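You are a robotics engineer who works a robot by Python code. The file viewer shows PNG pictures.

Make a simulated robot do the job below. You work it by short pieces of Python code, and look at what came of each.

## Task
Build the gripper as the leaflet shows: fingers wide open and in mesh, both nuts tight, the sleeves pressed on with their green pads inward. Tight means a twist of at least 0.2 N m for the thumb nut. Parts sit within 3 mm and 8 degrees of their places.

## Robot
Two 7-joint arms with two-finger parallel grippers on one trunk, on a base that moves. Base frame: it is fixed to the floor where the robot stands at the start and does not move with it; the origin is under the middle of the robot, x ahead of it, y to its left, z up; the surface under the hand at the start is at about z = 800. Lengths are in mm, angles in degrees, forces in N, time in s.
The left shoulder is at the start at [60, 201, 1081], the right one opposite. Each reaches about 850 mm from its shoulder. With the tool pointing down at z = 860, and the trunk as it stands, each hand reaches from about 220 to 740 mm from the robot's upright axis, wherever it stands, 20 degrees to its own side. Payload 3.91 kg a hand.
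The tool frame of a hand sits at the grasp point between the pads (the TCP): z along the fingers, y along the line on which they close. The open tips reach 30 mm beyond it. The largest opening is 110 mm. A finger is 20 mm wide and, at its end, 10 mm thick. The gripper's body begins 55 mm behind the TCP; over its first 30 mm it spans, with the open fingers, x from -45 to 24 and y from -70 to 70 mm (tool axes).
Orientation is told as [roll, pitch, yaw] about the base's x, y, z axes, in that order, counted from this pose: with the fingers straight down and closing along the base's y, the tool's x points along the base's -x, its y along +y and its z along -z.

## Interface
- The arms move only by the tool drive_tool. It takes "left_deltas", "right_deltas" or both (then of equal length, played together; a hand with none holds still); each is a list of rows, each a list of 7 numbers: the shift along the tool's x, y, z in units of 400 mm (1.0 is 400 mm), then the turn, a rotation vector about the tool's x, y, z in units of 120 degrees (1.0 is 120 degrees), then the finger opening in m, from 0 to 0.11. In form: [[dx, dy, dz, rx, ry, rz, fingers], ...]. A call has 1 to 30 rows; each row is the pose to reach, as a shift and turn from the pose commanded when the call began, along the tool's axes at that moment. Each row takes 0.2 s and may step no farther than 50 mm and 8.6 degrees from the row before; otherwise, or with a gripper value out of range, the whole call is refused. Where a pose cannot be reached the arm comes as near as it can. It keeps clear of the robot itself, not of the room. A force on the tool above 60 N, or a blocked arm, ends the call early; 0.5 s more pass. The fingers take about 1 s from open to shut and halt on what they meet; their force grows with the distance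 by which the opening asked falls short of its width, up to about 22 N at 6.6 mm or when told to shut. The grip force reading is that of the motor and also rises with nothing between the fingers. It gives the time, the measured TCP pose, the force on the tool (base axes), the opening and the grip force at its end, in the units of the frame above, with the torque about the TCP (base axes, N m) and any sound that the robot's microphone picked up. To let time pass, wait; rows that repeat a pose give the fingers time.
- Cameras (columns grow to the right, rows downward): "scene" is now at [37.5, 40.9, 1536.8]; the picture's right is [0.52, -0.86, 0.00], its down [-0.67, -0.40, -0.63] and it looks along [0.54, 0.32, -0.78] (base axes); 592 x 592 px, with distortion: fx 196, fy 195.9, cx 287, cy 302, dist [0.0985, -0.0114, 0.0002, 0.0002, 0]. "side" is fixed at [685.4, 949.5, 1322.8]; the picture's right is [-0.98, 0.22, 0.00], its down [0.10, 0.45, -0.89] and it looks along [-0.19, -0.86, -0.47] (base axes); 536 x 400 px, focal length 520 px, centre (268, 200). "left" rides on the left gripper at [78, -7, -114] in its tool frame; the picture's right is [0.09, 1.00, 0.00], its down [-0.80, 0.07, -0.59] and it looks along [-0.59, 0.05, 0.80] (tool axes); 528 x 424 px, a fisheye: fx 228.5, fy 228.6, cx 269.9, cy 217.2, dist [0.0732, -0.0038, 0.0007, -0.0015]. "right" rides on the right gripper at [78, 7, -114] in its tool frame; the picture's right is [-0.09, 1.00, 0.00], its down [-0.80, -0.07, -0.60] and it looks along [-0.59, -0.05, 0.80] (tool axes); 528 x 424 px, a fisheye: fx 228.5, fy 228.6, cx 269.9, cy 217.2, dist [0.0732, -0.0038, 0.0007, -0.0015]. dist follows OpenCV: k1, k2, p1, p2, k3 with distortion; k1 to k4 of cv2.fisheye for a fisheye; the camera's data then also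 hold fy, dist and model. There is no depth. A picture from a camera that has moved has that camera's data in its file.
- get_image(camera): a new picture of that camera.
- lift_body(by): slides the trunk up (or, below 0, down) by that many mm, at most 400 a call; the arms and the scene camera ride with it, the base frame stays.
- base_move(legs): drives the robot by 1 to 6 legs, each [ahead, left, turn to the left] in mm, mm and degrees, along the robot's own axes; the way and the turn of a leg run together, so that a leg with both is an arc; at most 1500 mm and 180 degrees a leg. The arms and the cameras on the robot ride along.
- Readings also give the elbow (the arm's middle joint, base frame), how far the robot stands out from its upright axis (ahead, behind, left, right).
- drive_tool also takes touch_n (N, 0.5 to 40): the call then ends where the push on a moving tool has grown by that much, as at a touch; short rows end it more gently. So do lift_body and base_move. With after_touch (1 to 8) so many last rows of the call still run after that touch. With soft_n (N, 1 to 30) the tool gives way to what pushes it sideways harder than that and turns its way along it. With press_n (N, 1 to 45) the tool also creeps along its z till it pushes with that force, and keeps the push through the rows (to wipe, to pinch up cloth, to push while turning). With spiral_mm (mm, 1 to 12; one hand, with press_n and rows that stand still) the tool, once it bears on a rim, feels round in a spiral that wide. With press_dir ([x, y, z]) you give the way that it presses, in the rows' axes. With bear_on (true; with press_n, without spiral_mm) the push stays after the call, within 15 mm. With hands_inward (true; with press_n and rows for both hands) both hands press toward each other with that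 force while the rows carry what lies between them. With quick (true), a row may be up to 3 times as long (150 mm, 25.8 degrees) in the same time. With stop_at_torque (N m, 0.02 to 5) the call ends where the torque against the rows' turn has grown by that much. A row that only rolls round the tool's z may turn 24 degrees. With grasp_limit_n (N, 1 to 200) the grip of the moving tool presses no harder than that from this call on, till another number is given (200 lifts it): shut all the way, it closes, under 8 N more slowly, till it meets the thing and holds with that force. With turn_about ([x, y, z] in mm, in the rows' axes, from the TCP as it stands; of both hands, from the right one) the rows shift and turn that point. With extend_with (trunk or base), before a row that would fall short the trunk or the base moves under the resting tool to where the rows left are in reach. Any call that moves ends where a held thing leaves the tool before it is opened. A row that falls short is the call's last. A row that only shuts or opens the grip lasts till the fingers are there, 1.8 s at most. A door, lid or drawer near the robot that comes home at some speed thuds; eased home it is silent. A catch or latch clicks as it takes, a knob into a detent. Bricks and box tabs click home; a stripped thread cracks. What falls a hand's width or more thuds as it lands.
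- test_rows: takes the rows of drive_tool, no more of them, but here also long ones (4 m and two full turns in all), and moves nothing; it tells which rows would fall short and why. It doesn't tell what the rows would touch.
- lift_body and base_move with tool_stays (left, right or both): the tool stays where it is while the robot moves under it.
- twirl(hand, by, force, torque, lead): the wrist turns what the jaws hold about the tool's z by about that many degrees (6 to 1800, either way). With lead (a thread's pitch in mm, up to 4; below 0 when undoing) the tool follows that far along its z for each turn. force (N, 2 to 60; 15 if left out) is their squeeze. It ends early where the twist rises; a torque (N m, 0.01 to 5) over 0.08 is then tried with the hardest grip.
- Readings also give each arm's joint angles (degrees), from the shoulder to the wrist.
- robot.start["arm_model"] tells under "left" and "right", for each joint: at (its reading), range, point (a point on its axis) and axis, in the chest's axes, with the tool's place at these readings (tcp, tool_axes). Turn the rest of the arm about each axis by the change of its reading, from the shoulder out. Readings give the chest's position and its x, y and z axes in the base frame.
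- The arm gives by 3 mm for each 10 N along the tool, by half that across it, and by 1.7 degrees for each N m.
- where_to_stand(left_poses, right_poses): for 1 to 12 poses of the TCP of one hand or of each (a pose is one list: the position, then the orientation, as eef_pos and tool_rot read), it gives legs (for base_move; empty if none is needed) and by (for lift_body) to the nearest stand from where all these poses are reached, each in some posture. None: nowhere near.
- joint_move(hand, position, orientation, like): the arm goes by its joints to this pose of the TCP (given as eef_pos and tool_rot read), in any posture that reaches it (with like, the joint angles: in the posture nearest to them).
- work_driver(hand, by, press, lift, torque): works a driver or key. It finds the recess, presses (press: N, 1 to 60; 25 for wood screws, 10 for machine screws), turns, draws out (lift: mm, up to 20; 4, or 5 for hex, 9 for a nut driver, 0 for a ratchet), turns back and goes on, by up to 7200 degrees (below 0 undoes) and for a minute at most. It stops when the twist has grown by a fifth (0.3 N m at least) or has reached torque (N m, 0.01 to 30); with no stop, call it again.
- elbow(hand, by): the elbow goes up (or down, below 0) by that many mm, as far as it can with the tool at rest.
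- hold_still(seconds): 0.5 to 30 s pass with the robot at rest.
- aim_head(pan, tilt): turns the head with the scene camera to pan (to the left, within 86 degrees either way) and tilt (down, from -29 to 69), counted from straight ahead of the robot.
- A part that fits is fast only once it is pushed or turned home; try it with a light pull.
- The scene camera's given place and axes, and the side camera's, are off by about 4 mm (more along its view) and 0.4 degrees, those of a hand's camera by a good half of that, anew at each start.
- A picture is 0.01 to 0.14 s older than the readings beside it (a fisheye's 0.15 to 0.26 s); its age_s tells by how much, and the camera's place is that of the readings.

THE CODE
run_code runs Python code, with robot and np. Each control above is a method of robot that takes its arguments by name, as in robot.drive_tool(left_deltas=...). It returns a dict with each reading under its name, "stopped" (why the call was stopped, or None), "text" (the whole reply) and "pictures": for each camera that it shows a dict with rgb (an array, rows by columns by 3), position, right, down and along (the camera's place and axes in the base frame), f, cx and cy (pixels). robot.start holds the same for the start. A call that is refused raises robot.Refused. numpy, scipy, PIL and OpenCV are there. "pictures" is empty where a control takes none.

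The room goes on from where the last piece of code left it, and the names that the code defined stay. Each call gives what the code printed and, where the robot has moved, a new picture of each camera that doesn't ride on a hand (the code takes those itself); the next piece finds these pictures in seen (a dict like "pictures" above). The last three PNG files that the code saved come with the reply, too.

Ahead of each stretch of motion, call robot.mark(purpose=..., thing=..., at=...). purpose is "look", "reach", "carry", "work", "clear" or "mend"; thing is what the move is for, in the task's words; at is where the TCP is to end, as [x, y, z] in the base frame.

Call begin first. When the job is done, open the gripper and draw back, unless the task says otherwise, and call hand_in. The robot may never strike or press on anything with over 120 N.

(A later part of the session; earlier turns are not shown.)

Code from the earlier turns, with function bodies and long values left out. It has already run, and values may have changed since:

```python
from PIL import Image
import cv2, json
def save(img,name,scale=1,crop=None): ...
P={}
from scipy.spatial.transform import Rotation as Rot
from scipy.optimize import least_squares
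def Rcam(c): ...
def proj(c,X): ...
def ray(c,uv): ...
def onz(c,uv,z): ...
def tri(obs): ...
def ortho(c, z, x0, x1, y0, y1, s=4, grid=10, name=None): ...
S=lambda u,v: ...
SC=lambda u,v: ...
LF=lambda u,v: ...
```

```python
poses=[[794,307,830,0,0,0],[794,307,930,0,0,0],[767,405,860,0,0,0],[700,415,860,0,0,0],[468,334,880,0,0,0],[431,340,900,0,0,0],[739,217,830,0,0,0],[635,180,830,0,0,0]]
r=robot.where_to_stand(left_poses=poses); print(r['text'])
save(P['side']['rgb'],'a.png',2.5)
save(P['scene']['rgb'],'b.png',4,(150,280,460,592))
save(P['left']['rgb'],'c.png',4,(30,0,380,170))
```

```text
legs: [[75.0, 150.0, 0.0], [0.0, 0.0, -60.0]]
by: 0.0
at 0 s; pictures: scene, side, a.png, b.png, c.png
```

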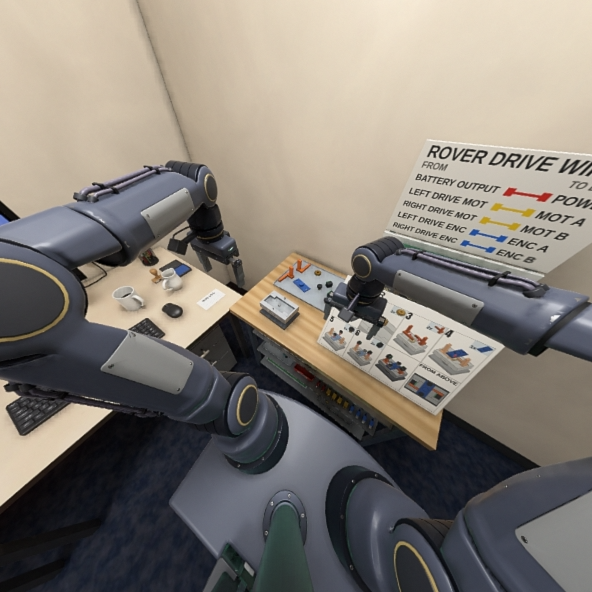

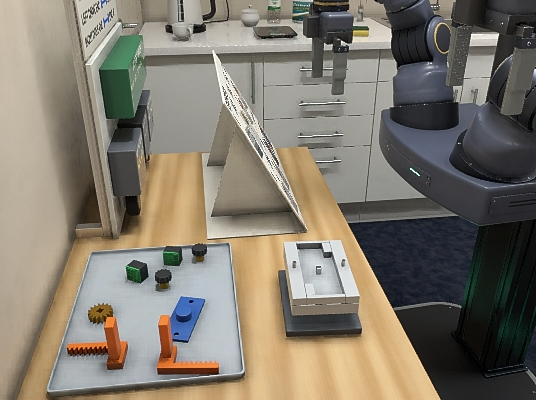

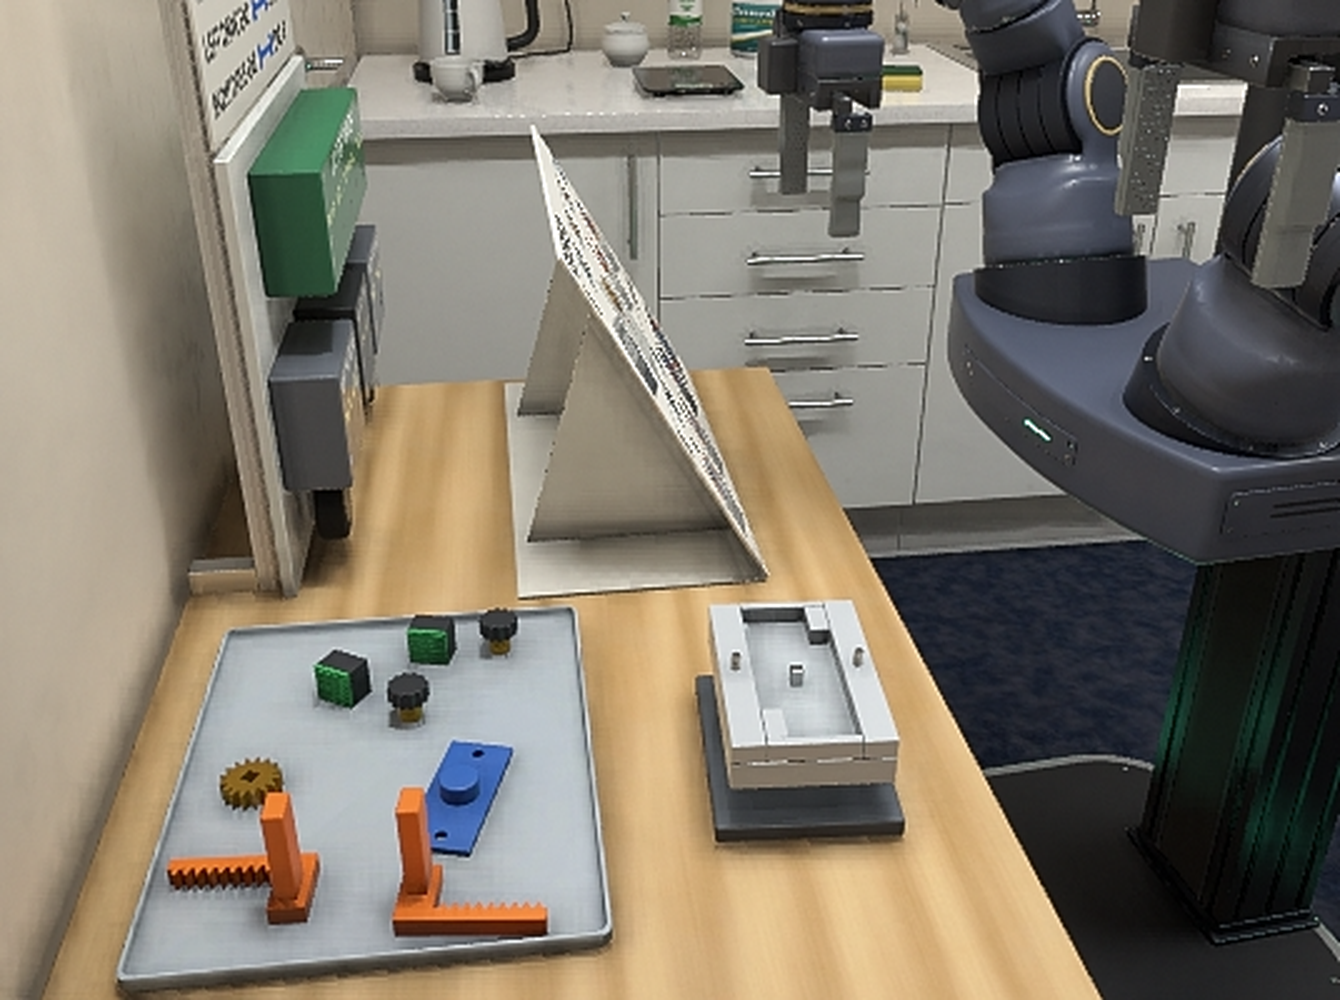

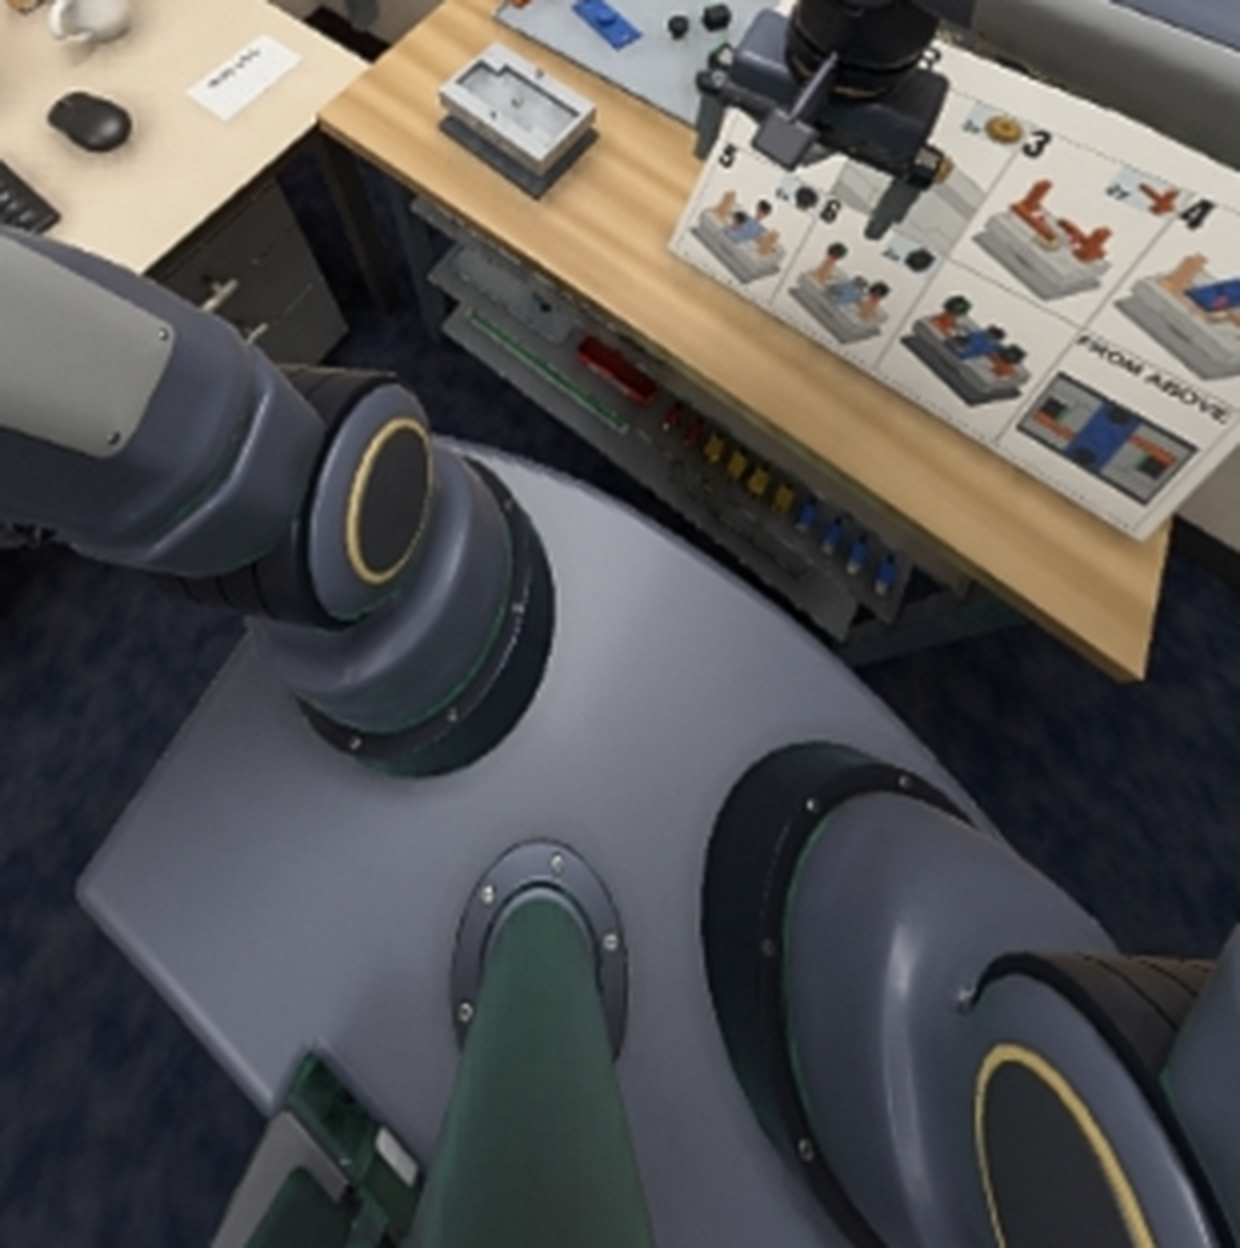

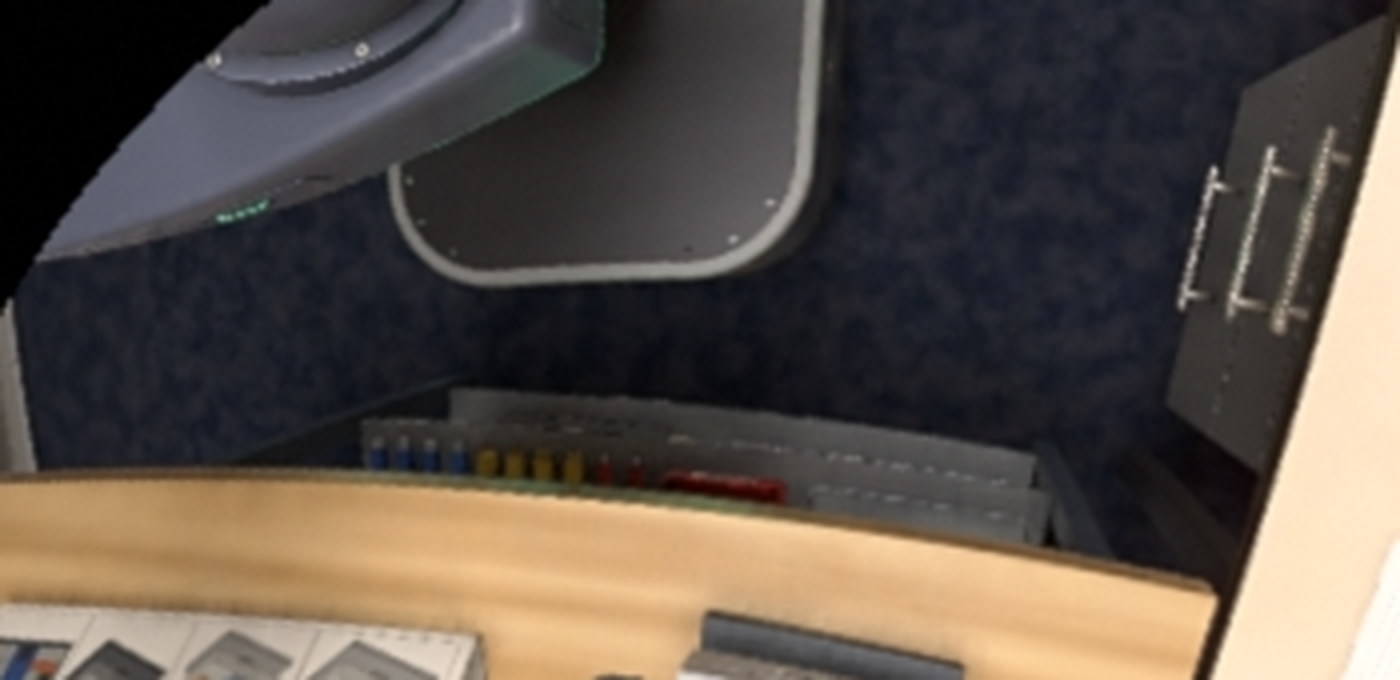

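```python
LC=lambda u,v:(30+(u+.5)/4-.5,(v+.5)/4-.5)
SB=lambda u,v:(150+(u+.5)/4-.5,280+(v+.5)/4-.5)
print('base screw',tri([(P['left'],LC(733,239)),(P['right'],LF(596,79))]))
print('base screw',tri([(P['left'],LC(770,203)),(P['right'],LF(616,59))]))
print('base screw',tri([(P['left'],LC(452,251)),(P['right'],LF(427,98))]))
print('shelf low R',tri([(P['left'],LC(451,390)),(P['scene'],SB(842,640))]))
print('shelf low L',tri([(P['left'],LC(1033,455)),(P['scene'],SB(441,330))]))
print('shelf mid R',tri([(P['left'],LC(361,421)),(P['scene'],SB(893,620))]))
print('shelf mid L',tri([(P['left'],LC(1048,492)),(P['scene'],SB(428,275))]))
print('drawer floor corner',onz(P['left'],LC(1170,405),0),onz(P['left'],LC(1243,92),0))
print('handle',tri([(P['left'],LC(1280,328)),(P['right'],LF(918,113))]),tri([(P['left'],LC(1332,130)),(P['right'],LF(933,5))]))
print('desk edge',onz(P['left'],LF(655,372),750),onz(P['left'],LF(760,5),750))
print('chest corner',tri([(P['left'],LC(600,62)),(P['side'],(1198/2.5,563/2.5))]),tri([(P['left'],LC(520,20)),(P['side'],(1225/2.5,478/2.5))]))
print('chest led',tri([(P['left'],LC(243,212)),(P['side'],(1036/2.5,430/2.5))]))
for zz in (100,150,200):
  print(zz,[np.round(onz(P['left'],LC(*uv),zz)) for uv in [(490,288),(730,276),(800,225),(822,100),(388,180)]])
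```

```text
base screw (array([198.59649944, 161.53174823, 278.81696882]), [array([-0.02, -0.09]), array([0.03, 0.1 ])])
base screw (array([162.73499254, 198.98757526, 282.89810931]), [array([0.02, 0.08]), array([-0.03, -0.09])])
base screw (array([ 198.9912569 , -145.25053516,  286.65390295]), [array([0.08, 0.22]), array([-0.11, -0.25])])
shelf low R (array([ 367.99037655, -258.22429458,  107.30597124]), [array([ 0.24, -0.87]), array([ 0.5 , -0.69])])
shelf low L (array([426.30375001, 501.93294029, 123.41631133]), [array([ 0.59, -1.17]), array([ 0.72, -0.59])])
shelf mid R (array([ 370.26099631, -259.9266675 ,  321.21743023]), [array([ 0.12, -0.5 ]), array([ 0.27, -0.39])])
shelf mid L (array([423.60355384, 499.64284773, 352.66193684]), [array([ 0.36, -0.73]), array([ 0.41, -0.33])])
drawer floor corner [362.80713117 686.88834456   0.        ] [-60.53593519 717.28724898   0.        ]
handle (array([230.55651623, 644.19647677, 527.88108943]), [array([0.01, 0.38]), array([-0.04, -0.38])]) (array([ 65.65234241, 648.85660723, 546.22028783]), [array([-0.16, -2.37]), array([0.3 , 2.29])])
desk edge [494.72784431 572.12728465 750.        ] [ 38.10884714 607.16908088 750.        ]
chest corner (array([128.68590156, 230.30567507, 838.61750026]), [array([ 0.63, -0.72]), array([-0.94, -0.28])]) (array([120.97424779, 224.77820459, 905.89626542]), [array([ 1.93, -2.24]), array([-2.54, -0.75])])
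chest led (array([179.64244178,  65.14875183, 877.25722146]), [array([ 0.37, -0.43]), array([-0.43, -0.28])])
100 [array([ 245., -196.,  100.]), array([239., 117., 100.]), array([177., 200., 100.]), array([ 29., 217., 100.]), array([  93., -335.,  100.])]
150 [array([ 244., -171.,  150.]), array([239., 129., 150.]), array([179., 208., 150.]), array([ 37., 225., 150.]), array([  98., -304.,  150.])]
200 [array([ 243., -146.,  200.]), array([238., 141., 200.]), array([181., 216., 200.]), array([ 45., 232., 200.]), array([ 104., -273.,  200.])]
at 0 s; pictures: none, as the robot has not moved
```

```python
SA=lambda u,v:((u+.5)/2.5-.5,(v+.5)/2.5-.5)
print('leaflet TL',tri([(P['scene'],SC(432,180)),(P['side'],SA(556,262))]))
print('leaflet TR',tri([(P['scene'],SC(1058,462)),(P['side'],SA(533,125)),(P['right'],LF(135,600))]))
for n,uv in dict(back1=(190,600),back2=(47,995),standL=(518,597),standLf=(768,578),tri=(528,540),panel=(292,596),panelb=(258,596),trayBL=(120,985),trayBR=(228,632),trayFR=(578,607),trayFL=(610,940)).items(): print(n,np.round(onz(P['side'],SA(*uv),802)))
AM=robot.start['arm_model']
def fk(hand,q):
    m=AM[hand]; T=np.eye(4); pts=[]
    for i in range(7):
        a=np.array(m['axis'][i]); a/=np.linalg.norm(a); p=np.array(m['point'][i])
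        pts.append((T@np.r_[p,1])[:3])
        R=Rot.from_rotvec(a*np.radians(q[i]-m['at'][i])).as_matrix()
        M=np.eye(4); M[:3,:3]=R; M[:3,3]=p-R@p; T=T@M
    E=np.eye(4); E[:3,:3]=np.array(m['tool_axes']).T; E[:3,3]=m['tcp']
    return T@E,np.array(pts)
R0=np.diag([-1.,1,-1])
def Rtool(rpy): return Rot.from_euler('xyz',rpy,degrees=True).as_matrix()@R0
def ik(hand,pos,rpy,stand,q0=None,cz=1080.2):
    Rb=Rot.from_euler('z',stand[2],degrees=True).as_matrix(); o=np.array([stand[0],stand[1],cz])+Rb@np.array([4,1,0])
    p=Rb.T@(np.array(pos)-o); R=Rb.T@Rtool(rpy)
    m=AM[hand]; rg=np.array(m['range']); q0=np.array(m['at'] if q0 is None else q0,float)
    def f(q):
        T,_=fk(hand,q); return np.r_[T[:3,3]-p,300*Rot.from_matrix(T[:3,:3]@R.T).as_rotvec(),0.01*(q-q0)]
    s=least_squares(f,q0,bounds=(rg[:,0],rg[:,1])); T,pts=fk(hand,s.x)
    return np.round(s.x),round(np.linalg.norm(s.fun[:6]),1),np.round(Rb@pts[3]+o)
for st in [(120,130,-4.6),(100,150,-15)]:
    print(st)
    for p in [[794,307,835,0,0,0],[794,307,930,0,0,0],[767,405,880,0,0,0],[767,405,980,0,0,0],[468,334,890,0,0,-8],[431,340,920,0,0,-8],[468,380,930,0,0,82],[468,290,930,0,0,-98],[739,217,840,0,0,60],[635,180,850,0,0,0]]:
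        print(p,ik('left',p[:3],p[3:],st))
```

```text
leaflet TL (array([ 576.66597369,  120.1202096 , 1062.6113045 ]), [array([ 0.23, -0.26]), array([0.49, 0.48])])
leaflet TR (array([ 534.91550608, -293.84969856, 1062.43278396]), [array([ 3.34, -2.9 ]), array([2.17, 2.24]), array([ 0.15, -1.56])])
back1 [857.  60. 802.]
back2 [889. 432. 802.]
standL [616. 109. 802.]
standLf [423. 124. 802.]
tri [597.  24. 802.]
panel [782.  71. 802.]
panelb [807.  65. 802.]
trayBL [855. 434. 802.]
trayBR [826. 111. 802.]
trayFR [574. 133. 802.]
trayFL [608. 458. 802.]
(120, 130, -4.6)
[794, 307, 835, 0, 0, 0] (array([  3.,  70.,  -3.,  47., -19.,  63.,  10.]), np.float64(0.0), array([ 520.,  353., 1182.]))
[794, 307, 930, 0, 0, 0] (array([ -0.,  62.,  -2.,  46., -19.,  72.,   9.]), np.float64(0.0), array([ 501.,  356., 1230.]))
[767, 405, 880, 0, 0, 0] (array([ 10.,  59.,  -3.,  56., -19.,  63.,   1.]), np.float64(0.0), array([ 490.,  412., 1229.]))
[767, 405, 980, 0, 0, 0] (array([  7.,  51.,  -2.,  52., -19.,  74.,   1.]), np.float64(0.0), array([ 467.,  409., 1269.]))
[468, 334, 890, 0, 0, -8] (array([ -4.,  25., -10., 131., -36.,  27.,  24.]), np.float64(0.0), array([ 347.,  410., 1372.]))
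[431, 340, 920, 0, 0, -8] (array([  2.,  14.,  -2., 137., -38.,  33.,  26.]), np.float64(0.0), array([ 291.,  434., 1387.]))
[468, 380, 930, 0, 0, 82] (array([ -9.,  15., -22., 129., -25.,  35.,  94.]), np.float64(0.0), array([ 295.,  417., 1392.]))
[468, 290, 930, 0, 0, -98] (array([  8.,  21.,  17., 130., -42.,  41., -51.]), np.float64(0.0), array([ 329.,  440., 1371.]))
[739, 217, 840, 0, 0, 60] (array([-14.,  67., -17.,  64.,  -5.,  53.,  74.]), np.float64(0.0), array([ 497.,  278., 1232.]))
[635, 180, 850, 0, 0, 0] (array([-18.,  56.,  -8.,  90., -19.,  41.,  33.]), np.float64(0.0), array([ 462.,  290., 1290.]))
(100, 150, -15)
[794, 307, 835, 0, 0, 0] (array([ 11.,  64.,  -5.,  53., -18.,  60.,  10.]), np.float64(0.0), array([ 529.,  354., 1198.]))
[794, 307, 930, 0, 0, 0] (array([  9.,  56.,  -4.,  52., -17.,  69.,  10.]), np.float64(0.0), array([ 507.,  358., 1245.]))
[767, 405, 880, 0, 0, 0] (array([ 19.,  53.,  -5.,  61., -17.,  60.,   1.]), np.float64(0.0), array([ 498.,  410., 1243.]))
[767, 405, 980, 0, 0, 0] (array([ 16.,  45.,  -4.,  58., -17.,  72.,   1.]), np.float64(0.0), array([ 471.,  409., 1283.]))
[468, 334, 890, 0, 0, -8] (array([  2.,  20., -14., 134., -36.,  25.,  25.]), np.float64(0.0), array([ 356.,  407., 1377.]))
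[431, 340, 920, 0, 0, -8] (array([  9.,   9.,  -4., 140., -38.,  31.,  27.]), np.float64(0.0), array([ 297.,  433., 1391.]))
[468, 380, 930, 0, 0, 82] (array([  4.,  10., -19., 132., -28.,  34.,  98.]), np.float64(0.0), array([ 298.,  427., 1392.]))
[468, 290, 930, 0, 0, -98] (array([ 13.,  16.,  13., 132., -40.,  39., -51.]), np.float64(0.0), array([ 334.,  432., 1379.]))
[739, 217, 840, 0, 0, 60] (array([ -6.,  62., -20.,  68.,  -3.,  51.,  74.]), np.float64(0.0), array([ 504.,  274., 1243.]))
[635, 180, 850, 0, 0, 0] (array([-11.,  51., -11.,  93., -18.,  39.,  33.]), np.float64(0.0), array([ 469.,  286., 1297.]))
at 0 s; pictures: none, as the robot has not moved
```

```python
robot.mark(purpose='reach',thing='pinion',at=[450,500,1168])
r=robot.base_move(legs=[[112,130,-4.6]])
print(r['text'])
PICS=[]
def snap(c,tag=None):
    r=robot.get_image(camera=c); p=r['pictures'][c]; p['cam']=c; p['tag']=tag
    for k in r:
        if k not in('pictures','text'): p['r_'+k]=r[k]
    PICS.append(p); return p
L1=snap('left'); R1=snap('right'); S1=snap('side')
print([k for k in L1.keys()])
save(L1['rgb'],'a.png',2); save(R1['rgb'],'b.png',2)
```

```text
t: 1.8
left_eef_pos: [446.1, 500.4, 1167.7]
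left_tool_rot: [-0.1, 0.2, -4.4]
left_wrist_force: [0.0, 0.8, 0.5]
left_torque: [-0.02, 0.03, 0.0]
left_gripper_width: 110.0
left_finger_force: 0.0
left_joint angles: [17.9, -9.8, -1.7, 97.9, -19.2, 85.3, -19.0]
left_elbow: [143.1, 426.6, 1399.4]
right_eef_pos: [492.0, 141.4, 1093.5]
right_tool_rot: [-0.1, 0.2, -4.6]
right_wrist_force: [0.1, 0.2, 0.1]
right_torque: [0.01, 0.01, 0.02]
right_gripper_width: 109.9
right_finger_force: 0.1
right_joint angles: [-27.7, 33.1, 23.6, 91.4, -26.3, 75.7, 60.3]
right_elbow: [319.8, -111.1, 1377.4]
trunk travel left (down, up): [-525.0, 65.0]
robot x, y, heading: [113.9, 119.6, -4.6]
stands out: [427.0, 287.0, 472.0, 294.0]
chest position: [117.3, 126.3, 1080.3]
chest axes: [[0.9969, -0.0785, -0.0015], [0.0785, 0.9969, -0.0011], [0.0016, 0.001, 1.0]]
head pan, tilt: [31.1, 51.2]
['position', 'right', 'down', 'along', 'f', 'cx', 'cy', 'fy', 'dist', 'model', 'age_s', 'rgb', 'cam', 'tag', 'r_stopped', 'r_taken']
at 2 s; pictures: scene, side, a.png, b.png
```

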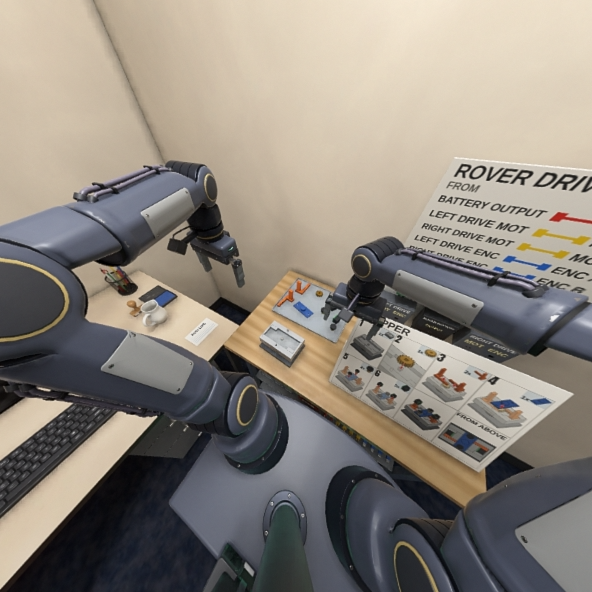

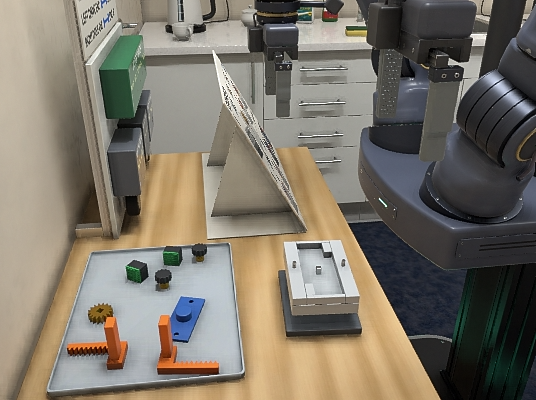

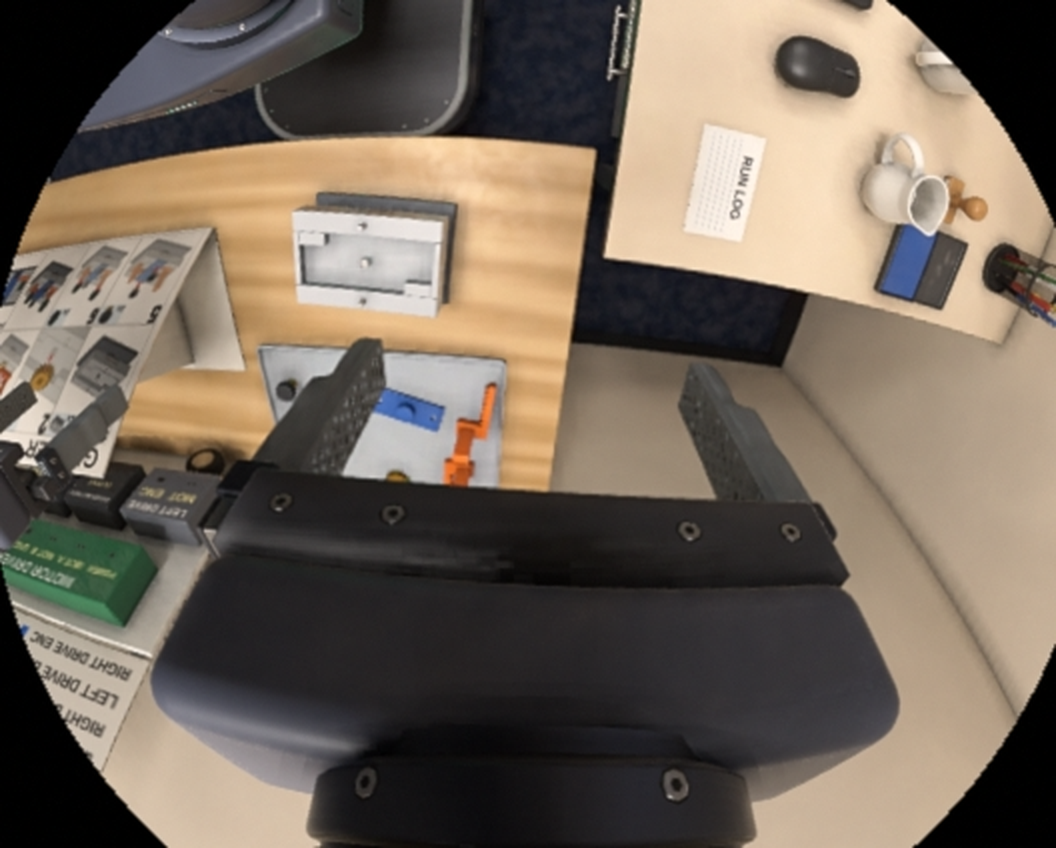

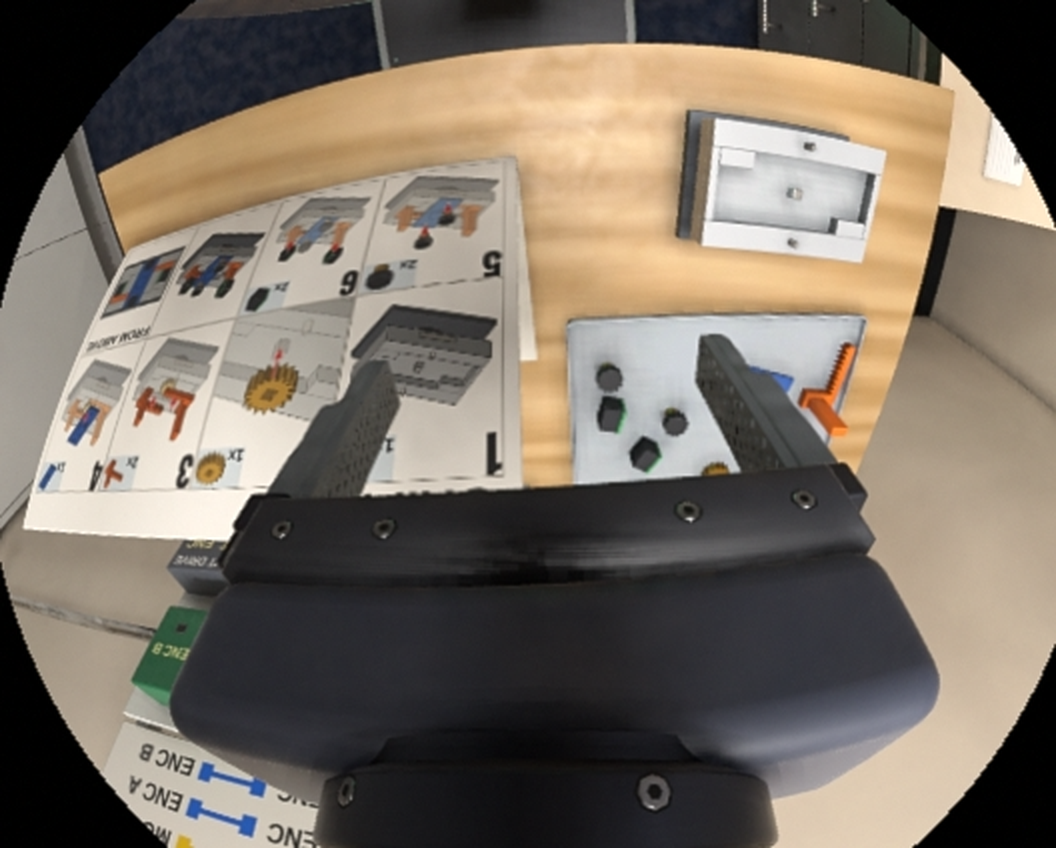

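```python
from scipy.spatial.transform import Slerp
from scipy.interpolate import CubicSpline
ST={'r':r}
GR={'left':0.11,'right':0.11}
def pose(h='left',r=None):
    r=r or ST['r']; return np.array(r[h+'_eef_pos'],float),Rtool(r[h+'_tool_rot'])
def rpy_of(R): return Rot.from_matrix(R@R0.T).as_euler('xyz',degrees=True)
def row(p0,Rm0,p,Rm,g):
    return list(np.r_[Rm0.T@(np.array(p)-p0)/400, np.degrees(Rot.from_matrix(Rm0.T@Rm).as_rotvec())/120, g])
def path(h,wps,rpy=None,g=None,vmax=42,wmax=7.5,n=None,grange=(0,1),rrange=(0,1),blend=True,start=None):
    p0,Rm0=start or pose(h)
    pts=np.array([p0]+[np.array(w,float) for w in wps])
    R1=Rm0 if rpy is None else Rtool(rpy)
    # dense polyline, corners rounded
    dense=[pts[0]]
    for i in range(1,len(pts)-1):
        a,b,c=pts[i-1],pts[i],pts[i+1]
        la,lc=np.linalg.norm(a-b),np.linalg.norm(c-b); d=min(la*0.5,lc*0.5,50) if blend else 0
        q0=b+(a-b)/la*d; q1=b+(c-b)/lc*d
        for t in np.linspace(0,1,12): dense.append((1-t)**2*q0+2*t*(1-t)*b+t*t*q1)
    dense.append(pts[-1]); dense=np.array(dense)
    s=np.r_[0,np.cumsum(np.linalg.norm(np.diff(dense,axis=0),axis=1)+1e-9)]; Lg=s[-1]
    rv=Rot.from_matrix(Rm0.T@R1).as_rotvec(); ang=np.degrees(np.linalg.norm(rv))
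    def prof(n):
        t=(np.arange(n)+.5)/n; v=np.minimum(1,np.minimum(t,1-t)/0.25+0.15); return np.cumsum(v)/v.sum()
    def sub(u,rg): return np.clip((u-rg[0])/(rg[1]-rg[0]),0,1)
    if n is None:
        for n in range(1,31):
            u=np.r_[0,prof(n)]
            if np.diff(u).max()*Lg<=vmax and np.diff(sub(u,rrange)).max()*ang<=wmax: break
    u=prof(n); g0=GR[h]; g1=g0 if g is None else g
    rows=[]
    for k in u:
        p=np.array([np.interp(k*Lg,s,dense[:,j]) for j in range(3)])
        rows.append(row(p0,Rm0,p,Rm0@Rot.from_rotvec(rv*sub(k,rrange)).as_matrix(),g0+(g1-g0)*sub(k,grange)))
    return rows
def show(r,h='left'):
    print('t',r['t'],'stopped',r['stopped'],'pos',r[h+'_eef_pos'],'rot',r[h+'_tool_rot'],'F',r[h+'_wrist_force'],'T',r[h+'_torque'],'w',r[h+'_gripper_width'],'gf',r[h+'_finger_force'],'q',r[h+'_joint angles'])
    known=('t:','left_','right_','trunk travel','robot x','stands out','chest ','head pan')
    for l in r['text'].split('\n'):
        if l.strip() and not l.startswith(known): print('   |',l)
def drive(left=None,right=None,**kw):
    a={}
    if left is not None: a['left_deltas']=[[float(x) for x in q] for q in left]
    if right is not None: a['right_deltas']=[[float(x) for x in q] for q in right]
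    r=robot.drive_tool(**a,**kw); ST['r']=r
    if left is not None: GR['left']=left[-1][6]; show(r,'left')
    if right is not None: GR['right']=right[-1][6]; show(r,'right')
    return r
def snap(c,tag=None):
    r=robot.get_image(camera=c); p=r['pictures'][c]; p['cam']=c; p['tag']=tag
    if c in('left','right'):
        p['tcp'],p['Rt']=pose(c); p['w']=ST['r'][c+'_gripper_width']
    PICS.append(p); return p
for p_,h,rr in [(P['left'],'left',robot.start),(P['right'],'right',robot.start),(L1,'left',r),(R1,'right',r)]:
    p_['tcp'],p_['Rt']=pose(h,rr)
    print(np.round(p_['Rt'].T@(p_['position']-p_['tcp']),2),np.round(p_['Rt'].T@p_['along'],4),np.round(p_['Rt'].T@p_['right'],4))
lr=path('left',[[700,350,1010],[790,307,925]],[0,0,0],g=0.07)
rr=path('right',[[440,-140,1090]],[0,-25,-5],n=len(lr))
print(len(lr), Rtool([0,-25,-5])[:,2])
print(robot.test_rows(left_deltas=[[float(x) for x in q] for q in lr],right_deltas=[[float(x) for x in q] for q in rr])['text'])
```

```text
[  77.6   -6.2 -113.9] [-0.5911  0.0505  0.805 ] [0.0887 0.996  0.0025]
[  77.6     5.8  -113.18] [-0.5923 -0.0507  0.8042] [-0.0882  0.9961 -0.0021]
[  79.37   -4.87 -114.02] [-0.5918  0.0512  0.8045] [8.640e-02 9.963e-01 1.000e-04]
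[  76.84    4.79 -113.54] [-0.5926 -0.0517  0.8038] [-8.660e-02  9.963e-01  2.000e-04]
14 [ 0.42101007 -0.03683361 -0.90630779]
every row is in reach
at 2 s; pictures: scene, side
```

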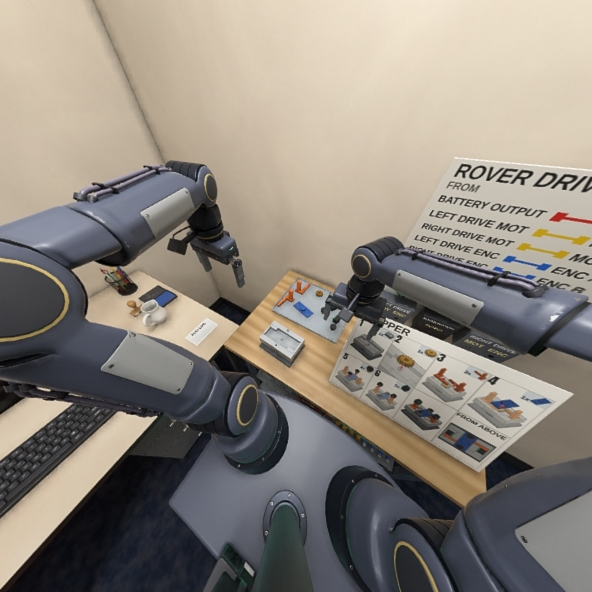

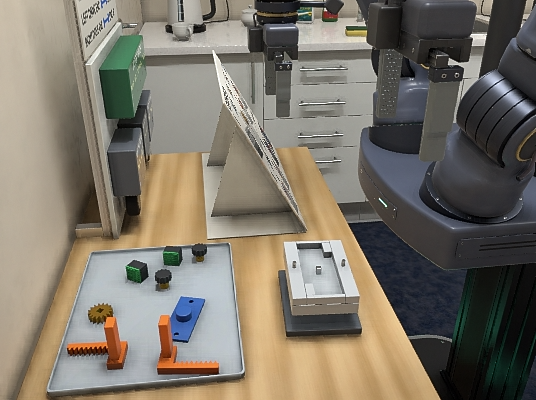

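```python
robot.mark(purpose='reach',thing='pinion',at=[790,307,925])
r=drive(lr,rr)
L2=snap('left'); R2=snap('right')
for p_ in (L2,R2): print(np.round(p_['Rt'].T@(p_['position']-p_['tcp']),2),np.round(p_['Rt'].T@p_['along'],4),np.round(p_['Rt'].T@p_['right'],4),p_['position'],p_.get('r_taken'))
save(np.rot90(L2['rgb'],2),'a.png',2.5); save(np.rot90(R2['rgb'][:260],2),'b.png',3)
```

```text
t 5.8 stopped None pos [789.0, 305.0, 927.7] rot [0.4, 0.0, -0.1] F [-0.2, 0.0, 0.1] T [0.02, -0.01, -0.01] w 69.7 gf 0.1 q [2.3, 62.5, 3.2, 45.4, -24.3, 73.2, 11.0]
   | left joints allow a turn about the tool's z of: [190.0, -180.0]
   | right joints allow a turn about the tool's z of: [220.0, -210.0]
t 5.8 stopped None pos [438.0, -142.1, 1088.2] rot [0.3, -25.2, -4.9] F [0.0, -0.3, -0.6] T [-0.02, -0.02, -0.01] w 109.9 gf 0.2 q [-4.4, -14.8, 3.5, 129.7, -29.8, 45.0, 21.4]
   | left joints allow a turn about the tool's z of: [190.0, -180.0]
   | right joints allow a turn about the tool's z of: [220.0, -210.0]
[  76.89   -5.64 -114.04] [-0.5919  0.053   0.8043] [0.0913 0.9959 0.0016] [ 712.1  298.7 1041.7] None
[  75.93    6.5  -113.94] [-0.5922 -0.0542  0.804 ] [-0.0888  0.996   0.0017] [ 321.7 -126.2 1159. ] None
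at 6 s; pictures: scene, side, a.png, b.png
```

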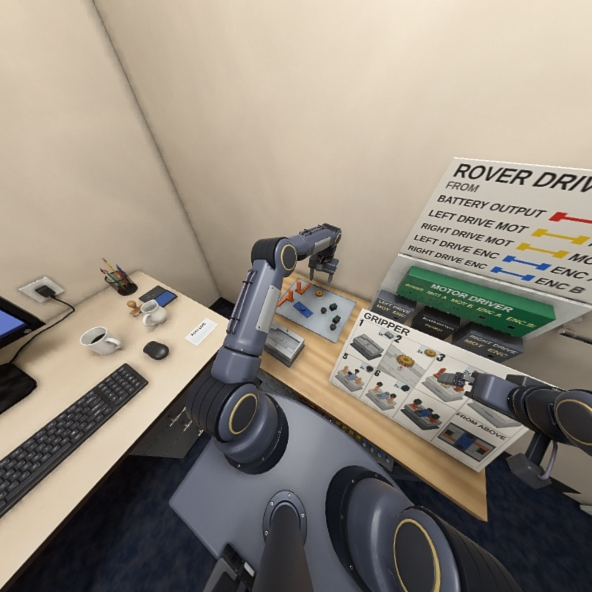

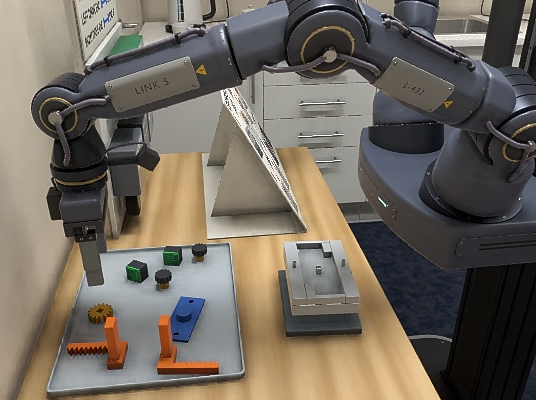

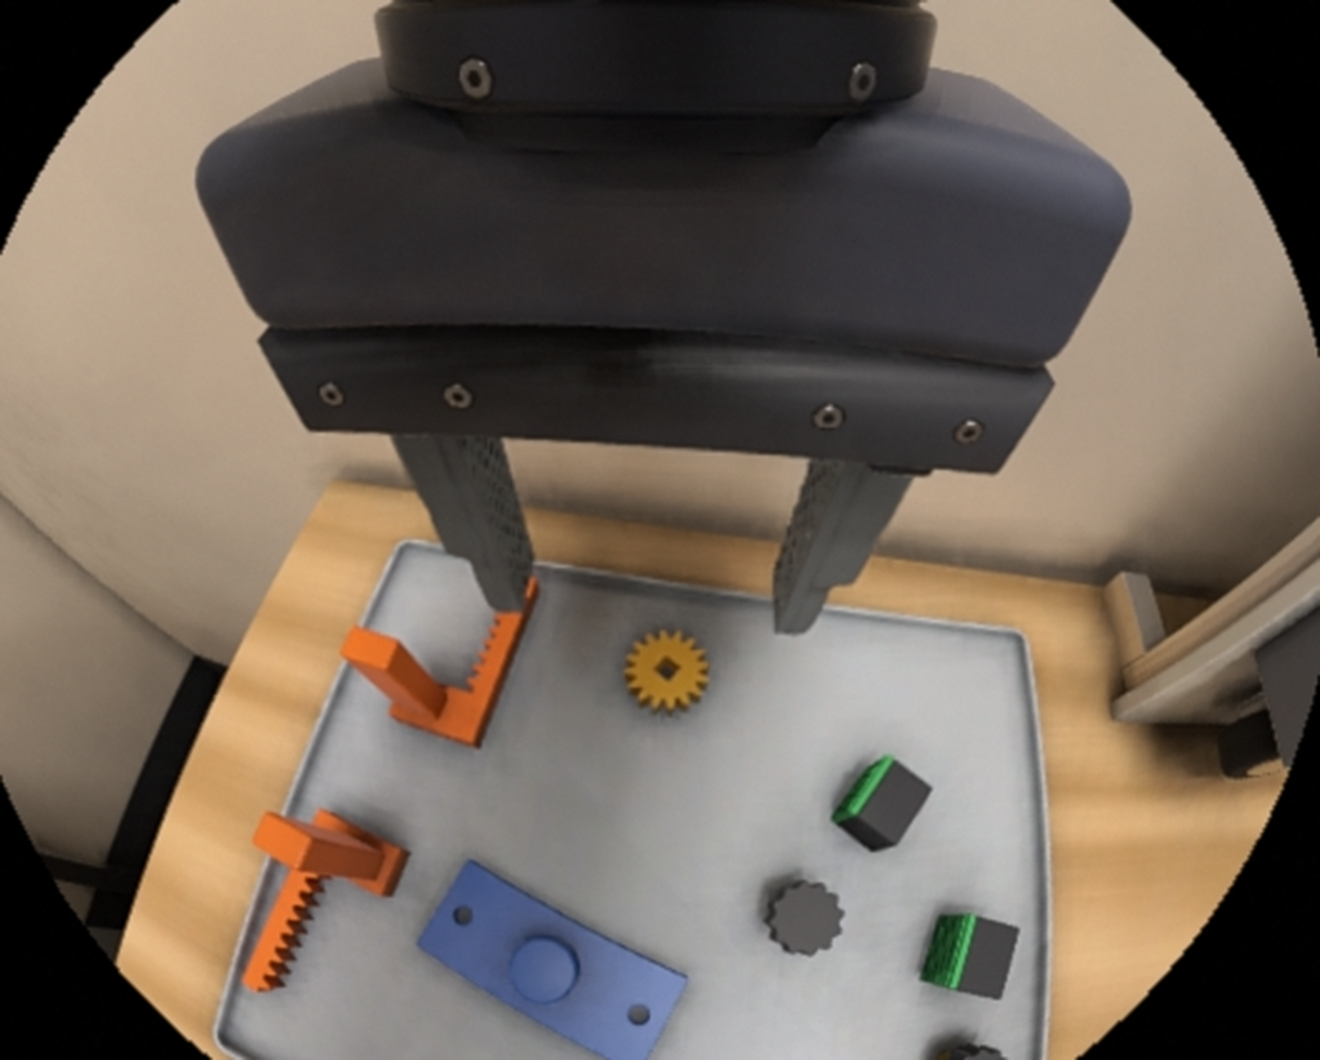

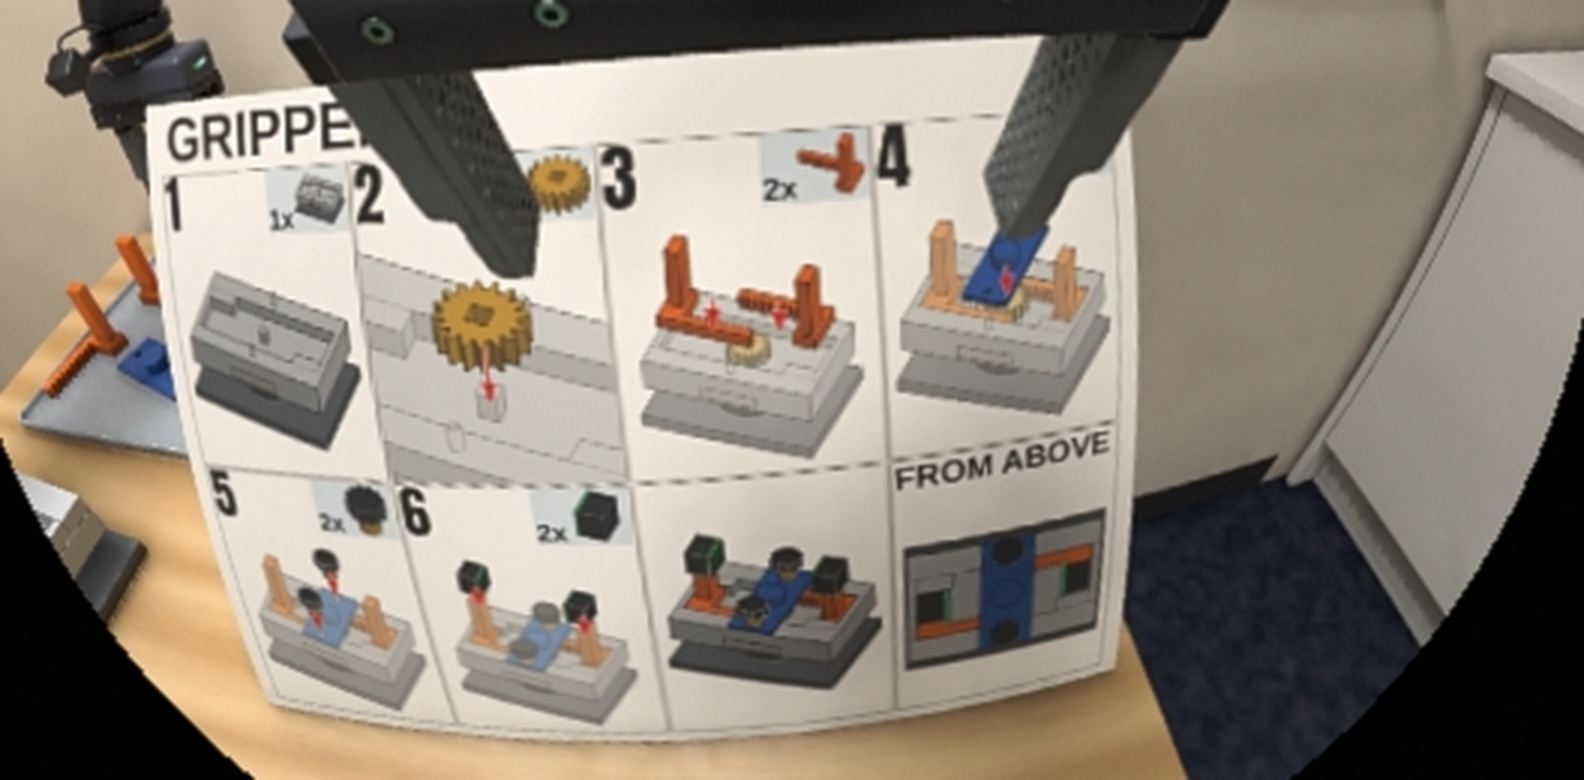

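```python
def planeview(c,o,ex,ey,w,h,s=4):
    U=(np.arange(int(w*s))+.5)/s; V=(np.arange(int(h*s))+.5)/s
    G=np.array(o)+U[None,:,None]*np.array(ex)+V[:,None,None]*np.array(ey)
    uv=proj(c,G).astype(np.float32)
    return cv2.remap(np.ascontiguousarray(c['rgb']),uv[...,0],uv[...,1],cv2.INTER_CUBIC)
TL=np.array([576.7,120.2,1062.6]);TR=np.array([540,-293,1062.4]);BL=np.array([425,129.3,807.9])
ex=(TR-TL)/np.linalg.norm(TR-TL); ey=(BL-TL); ey-=ex*(ex@ey); ey/=np.linalg.norm(ey)
Image.fromarray(planeview(R2,TL+ex*195+ey*30,ex,ey,230,275,5)).save('a.png')
def stack(c,n=6):
    ps=[robot.get_image(camera=c)['pictures'][c] for i in range(n)]
    print([float(np.abs(p['rgb'].astype(float)-ps[0]['rgb']).mean()) for p in ps],[p['position'] for p in ps[:3]])
stack('left',3)
ortho(L2,816,765,825,277,337,16,5,'b.png');
ortho(L2,816,600,860,150,480,4,20,'c.png');
```

```text
[0.0, 4.995839884696017, 7.339503525824281] [array([ 712.1,  298.7, 1041.7]), array([ 712.1,  298.7, 1041.7]), array([ 712.1,  298.7, 1041.7])]
at 6 s; pictures: a.png, b.png, c.png
```

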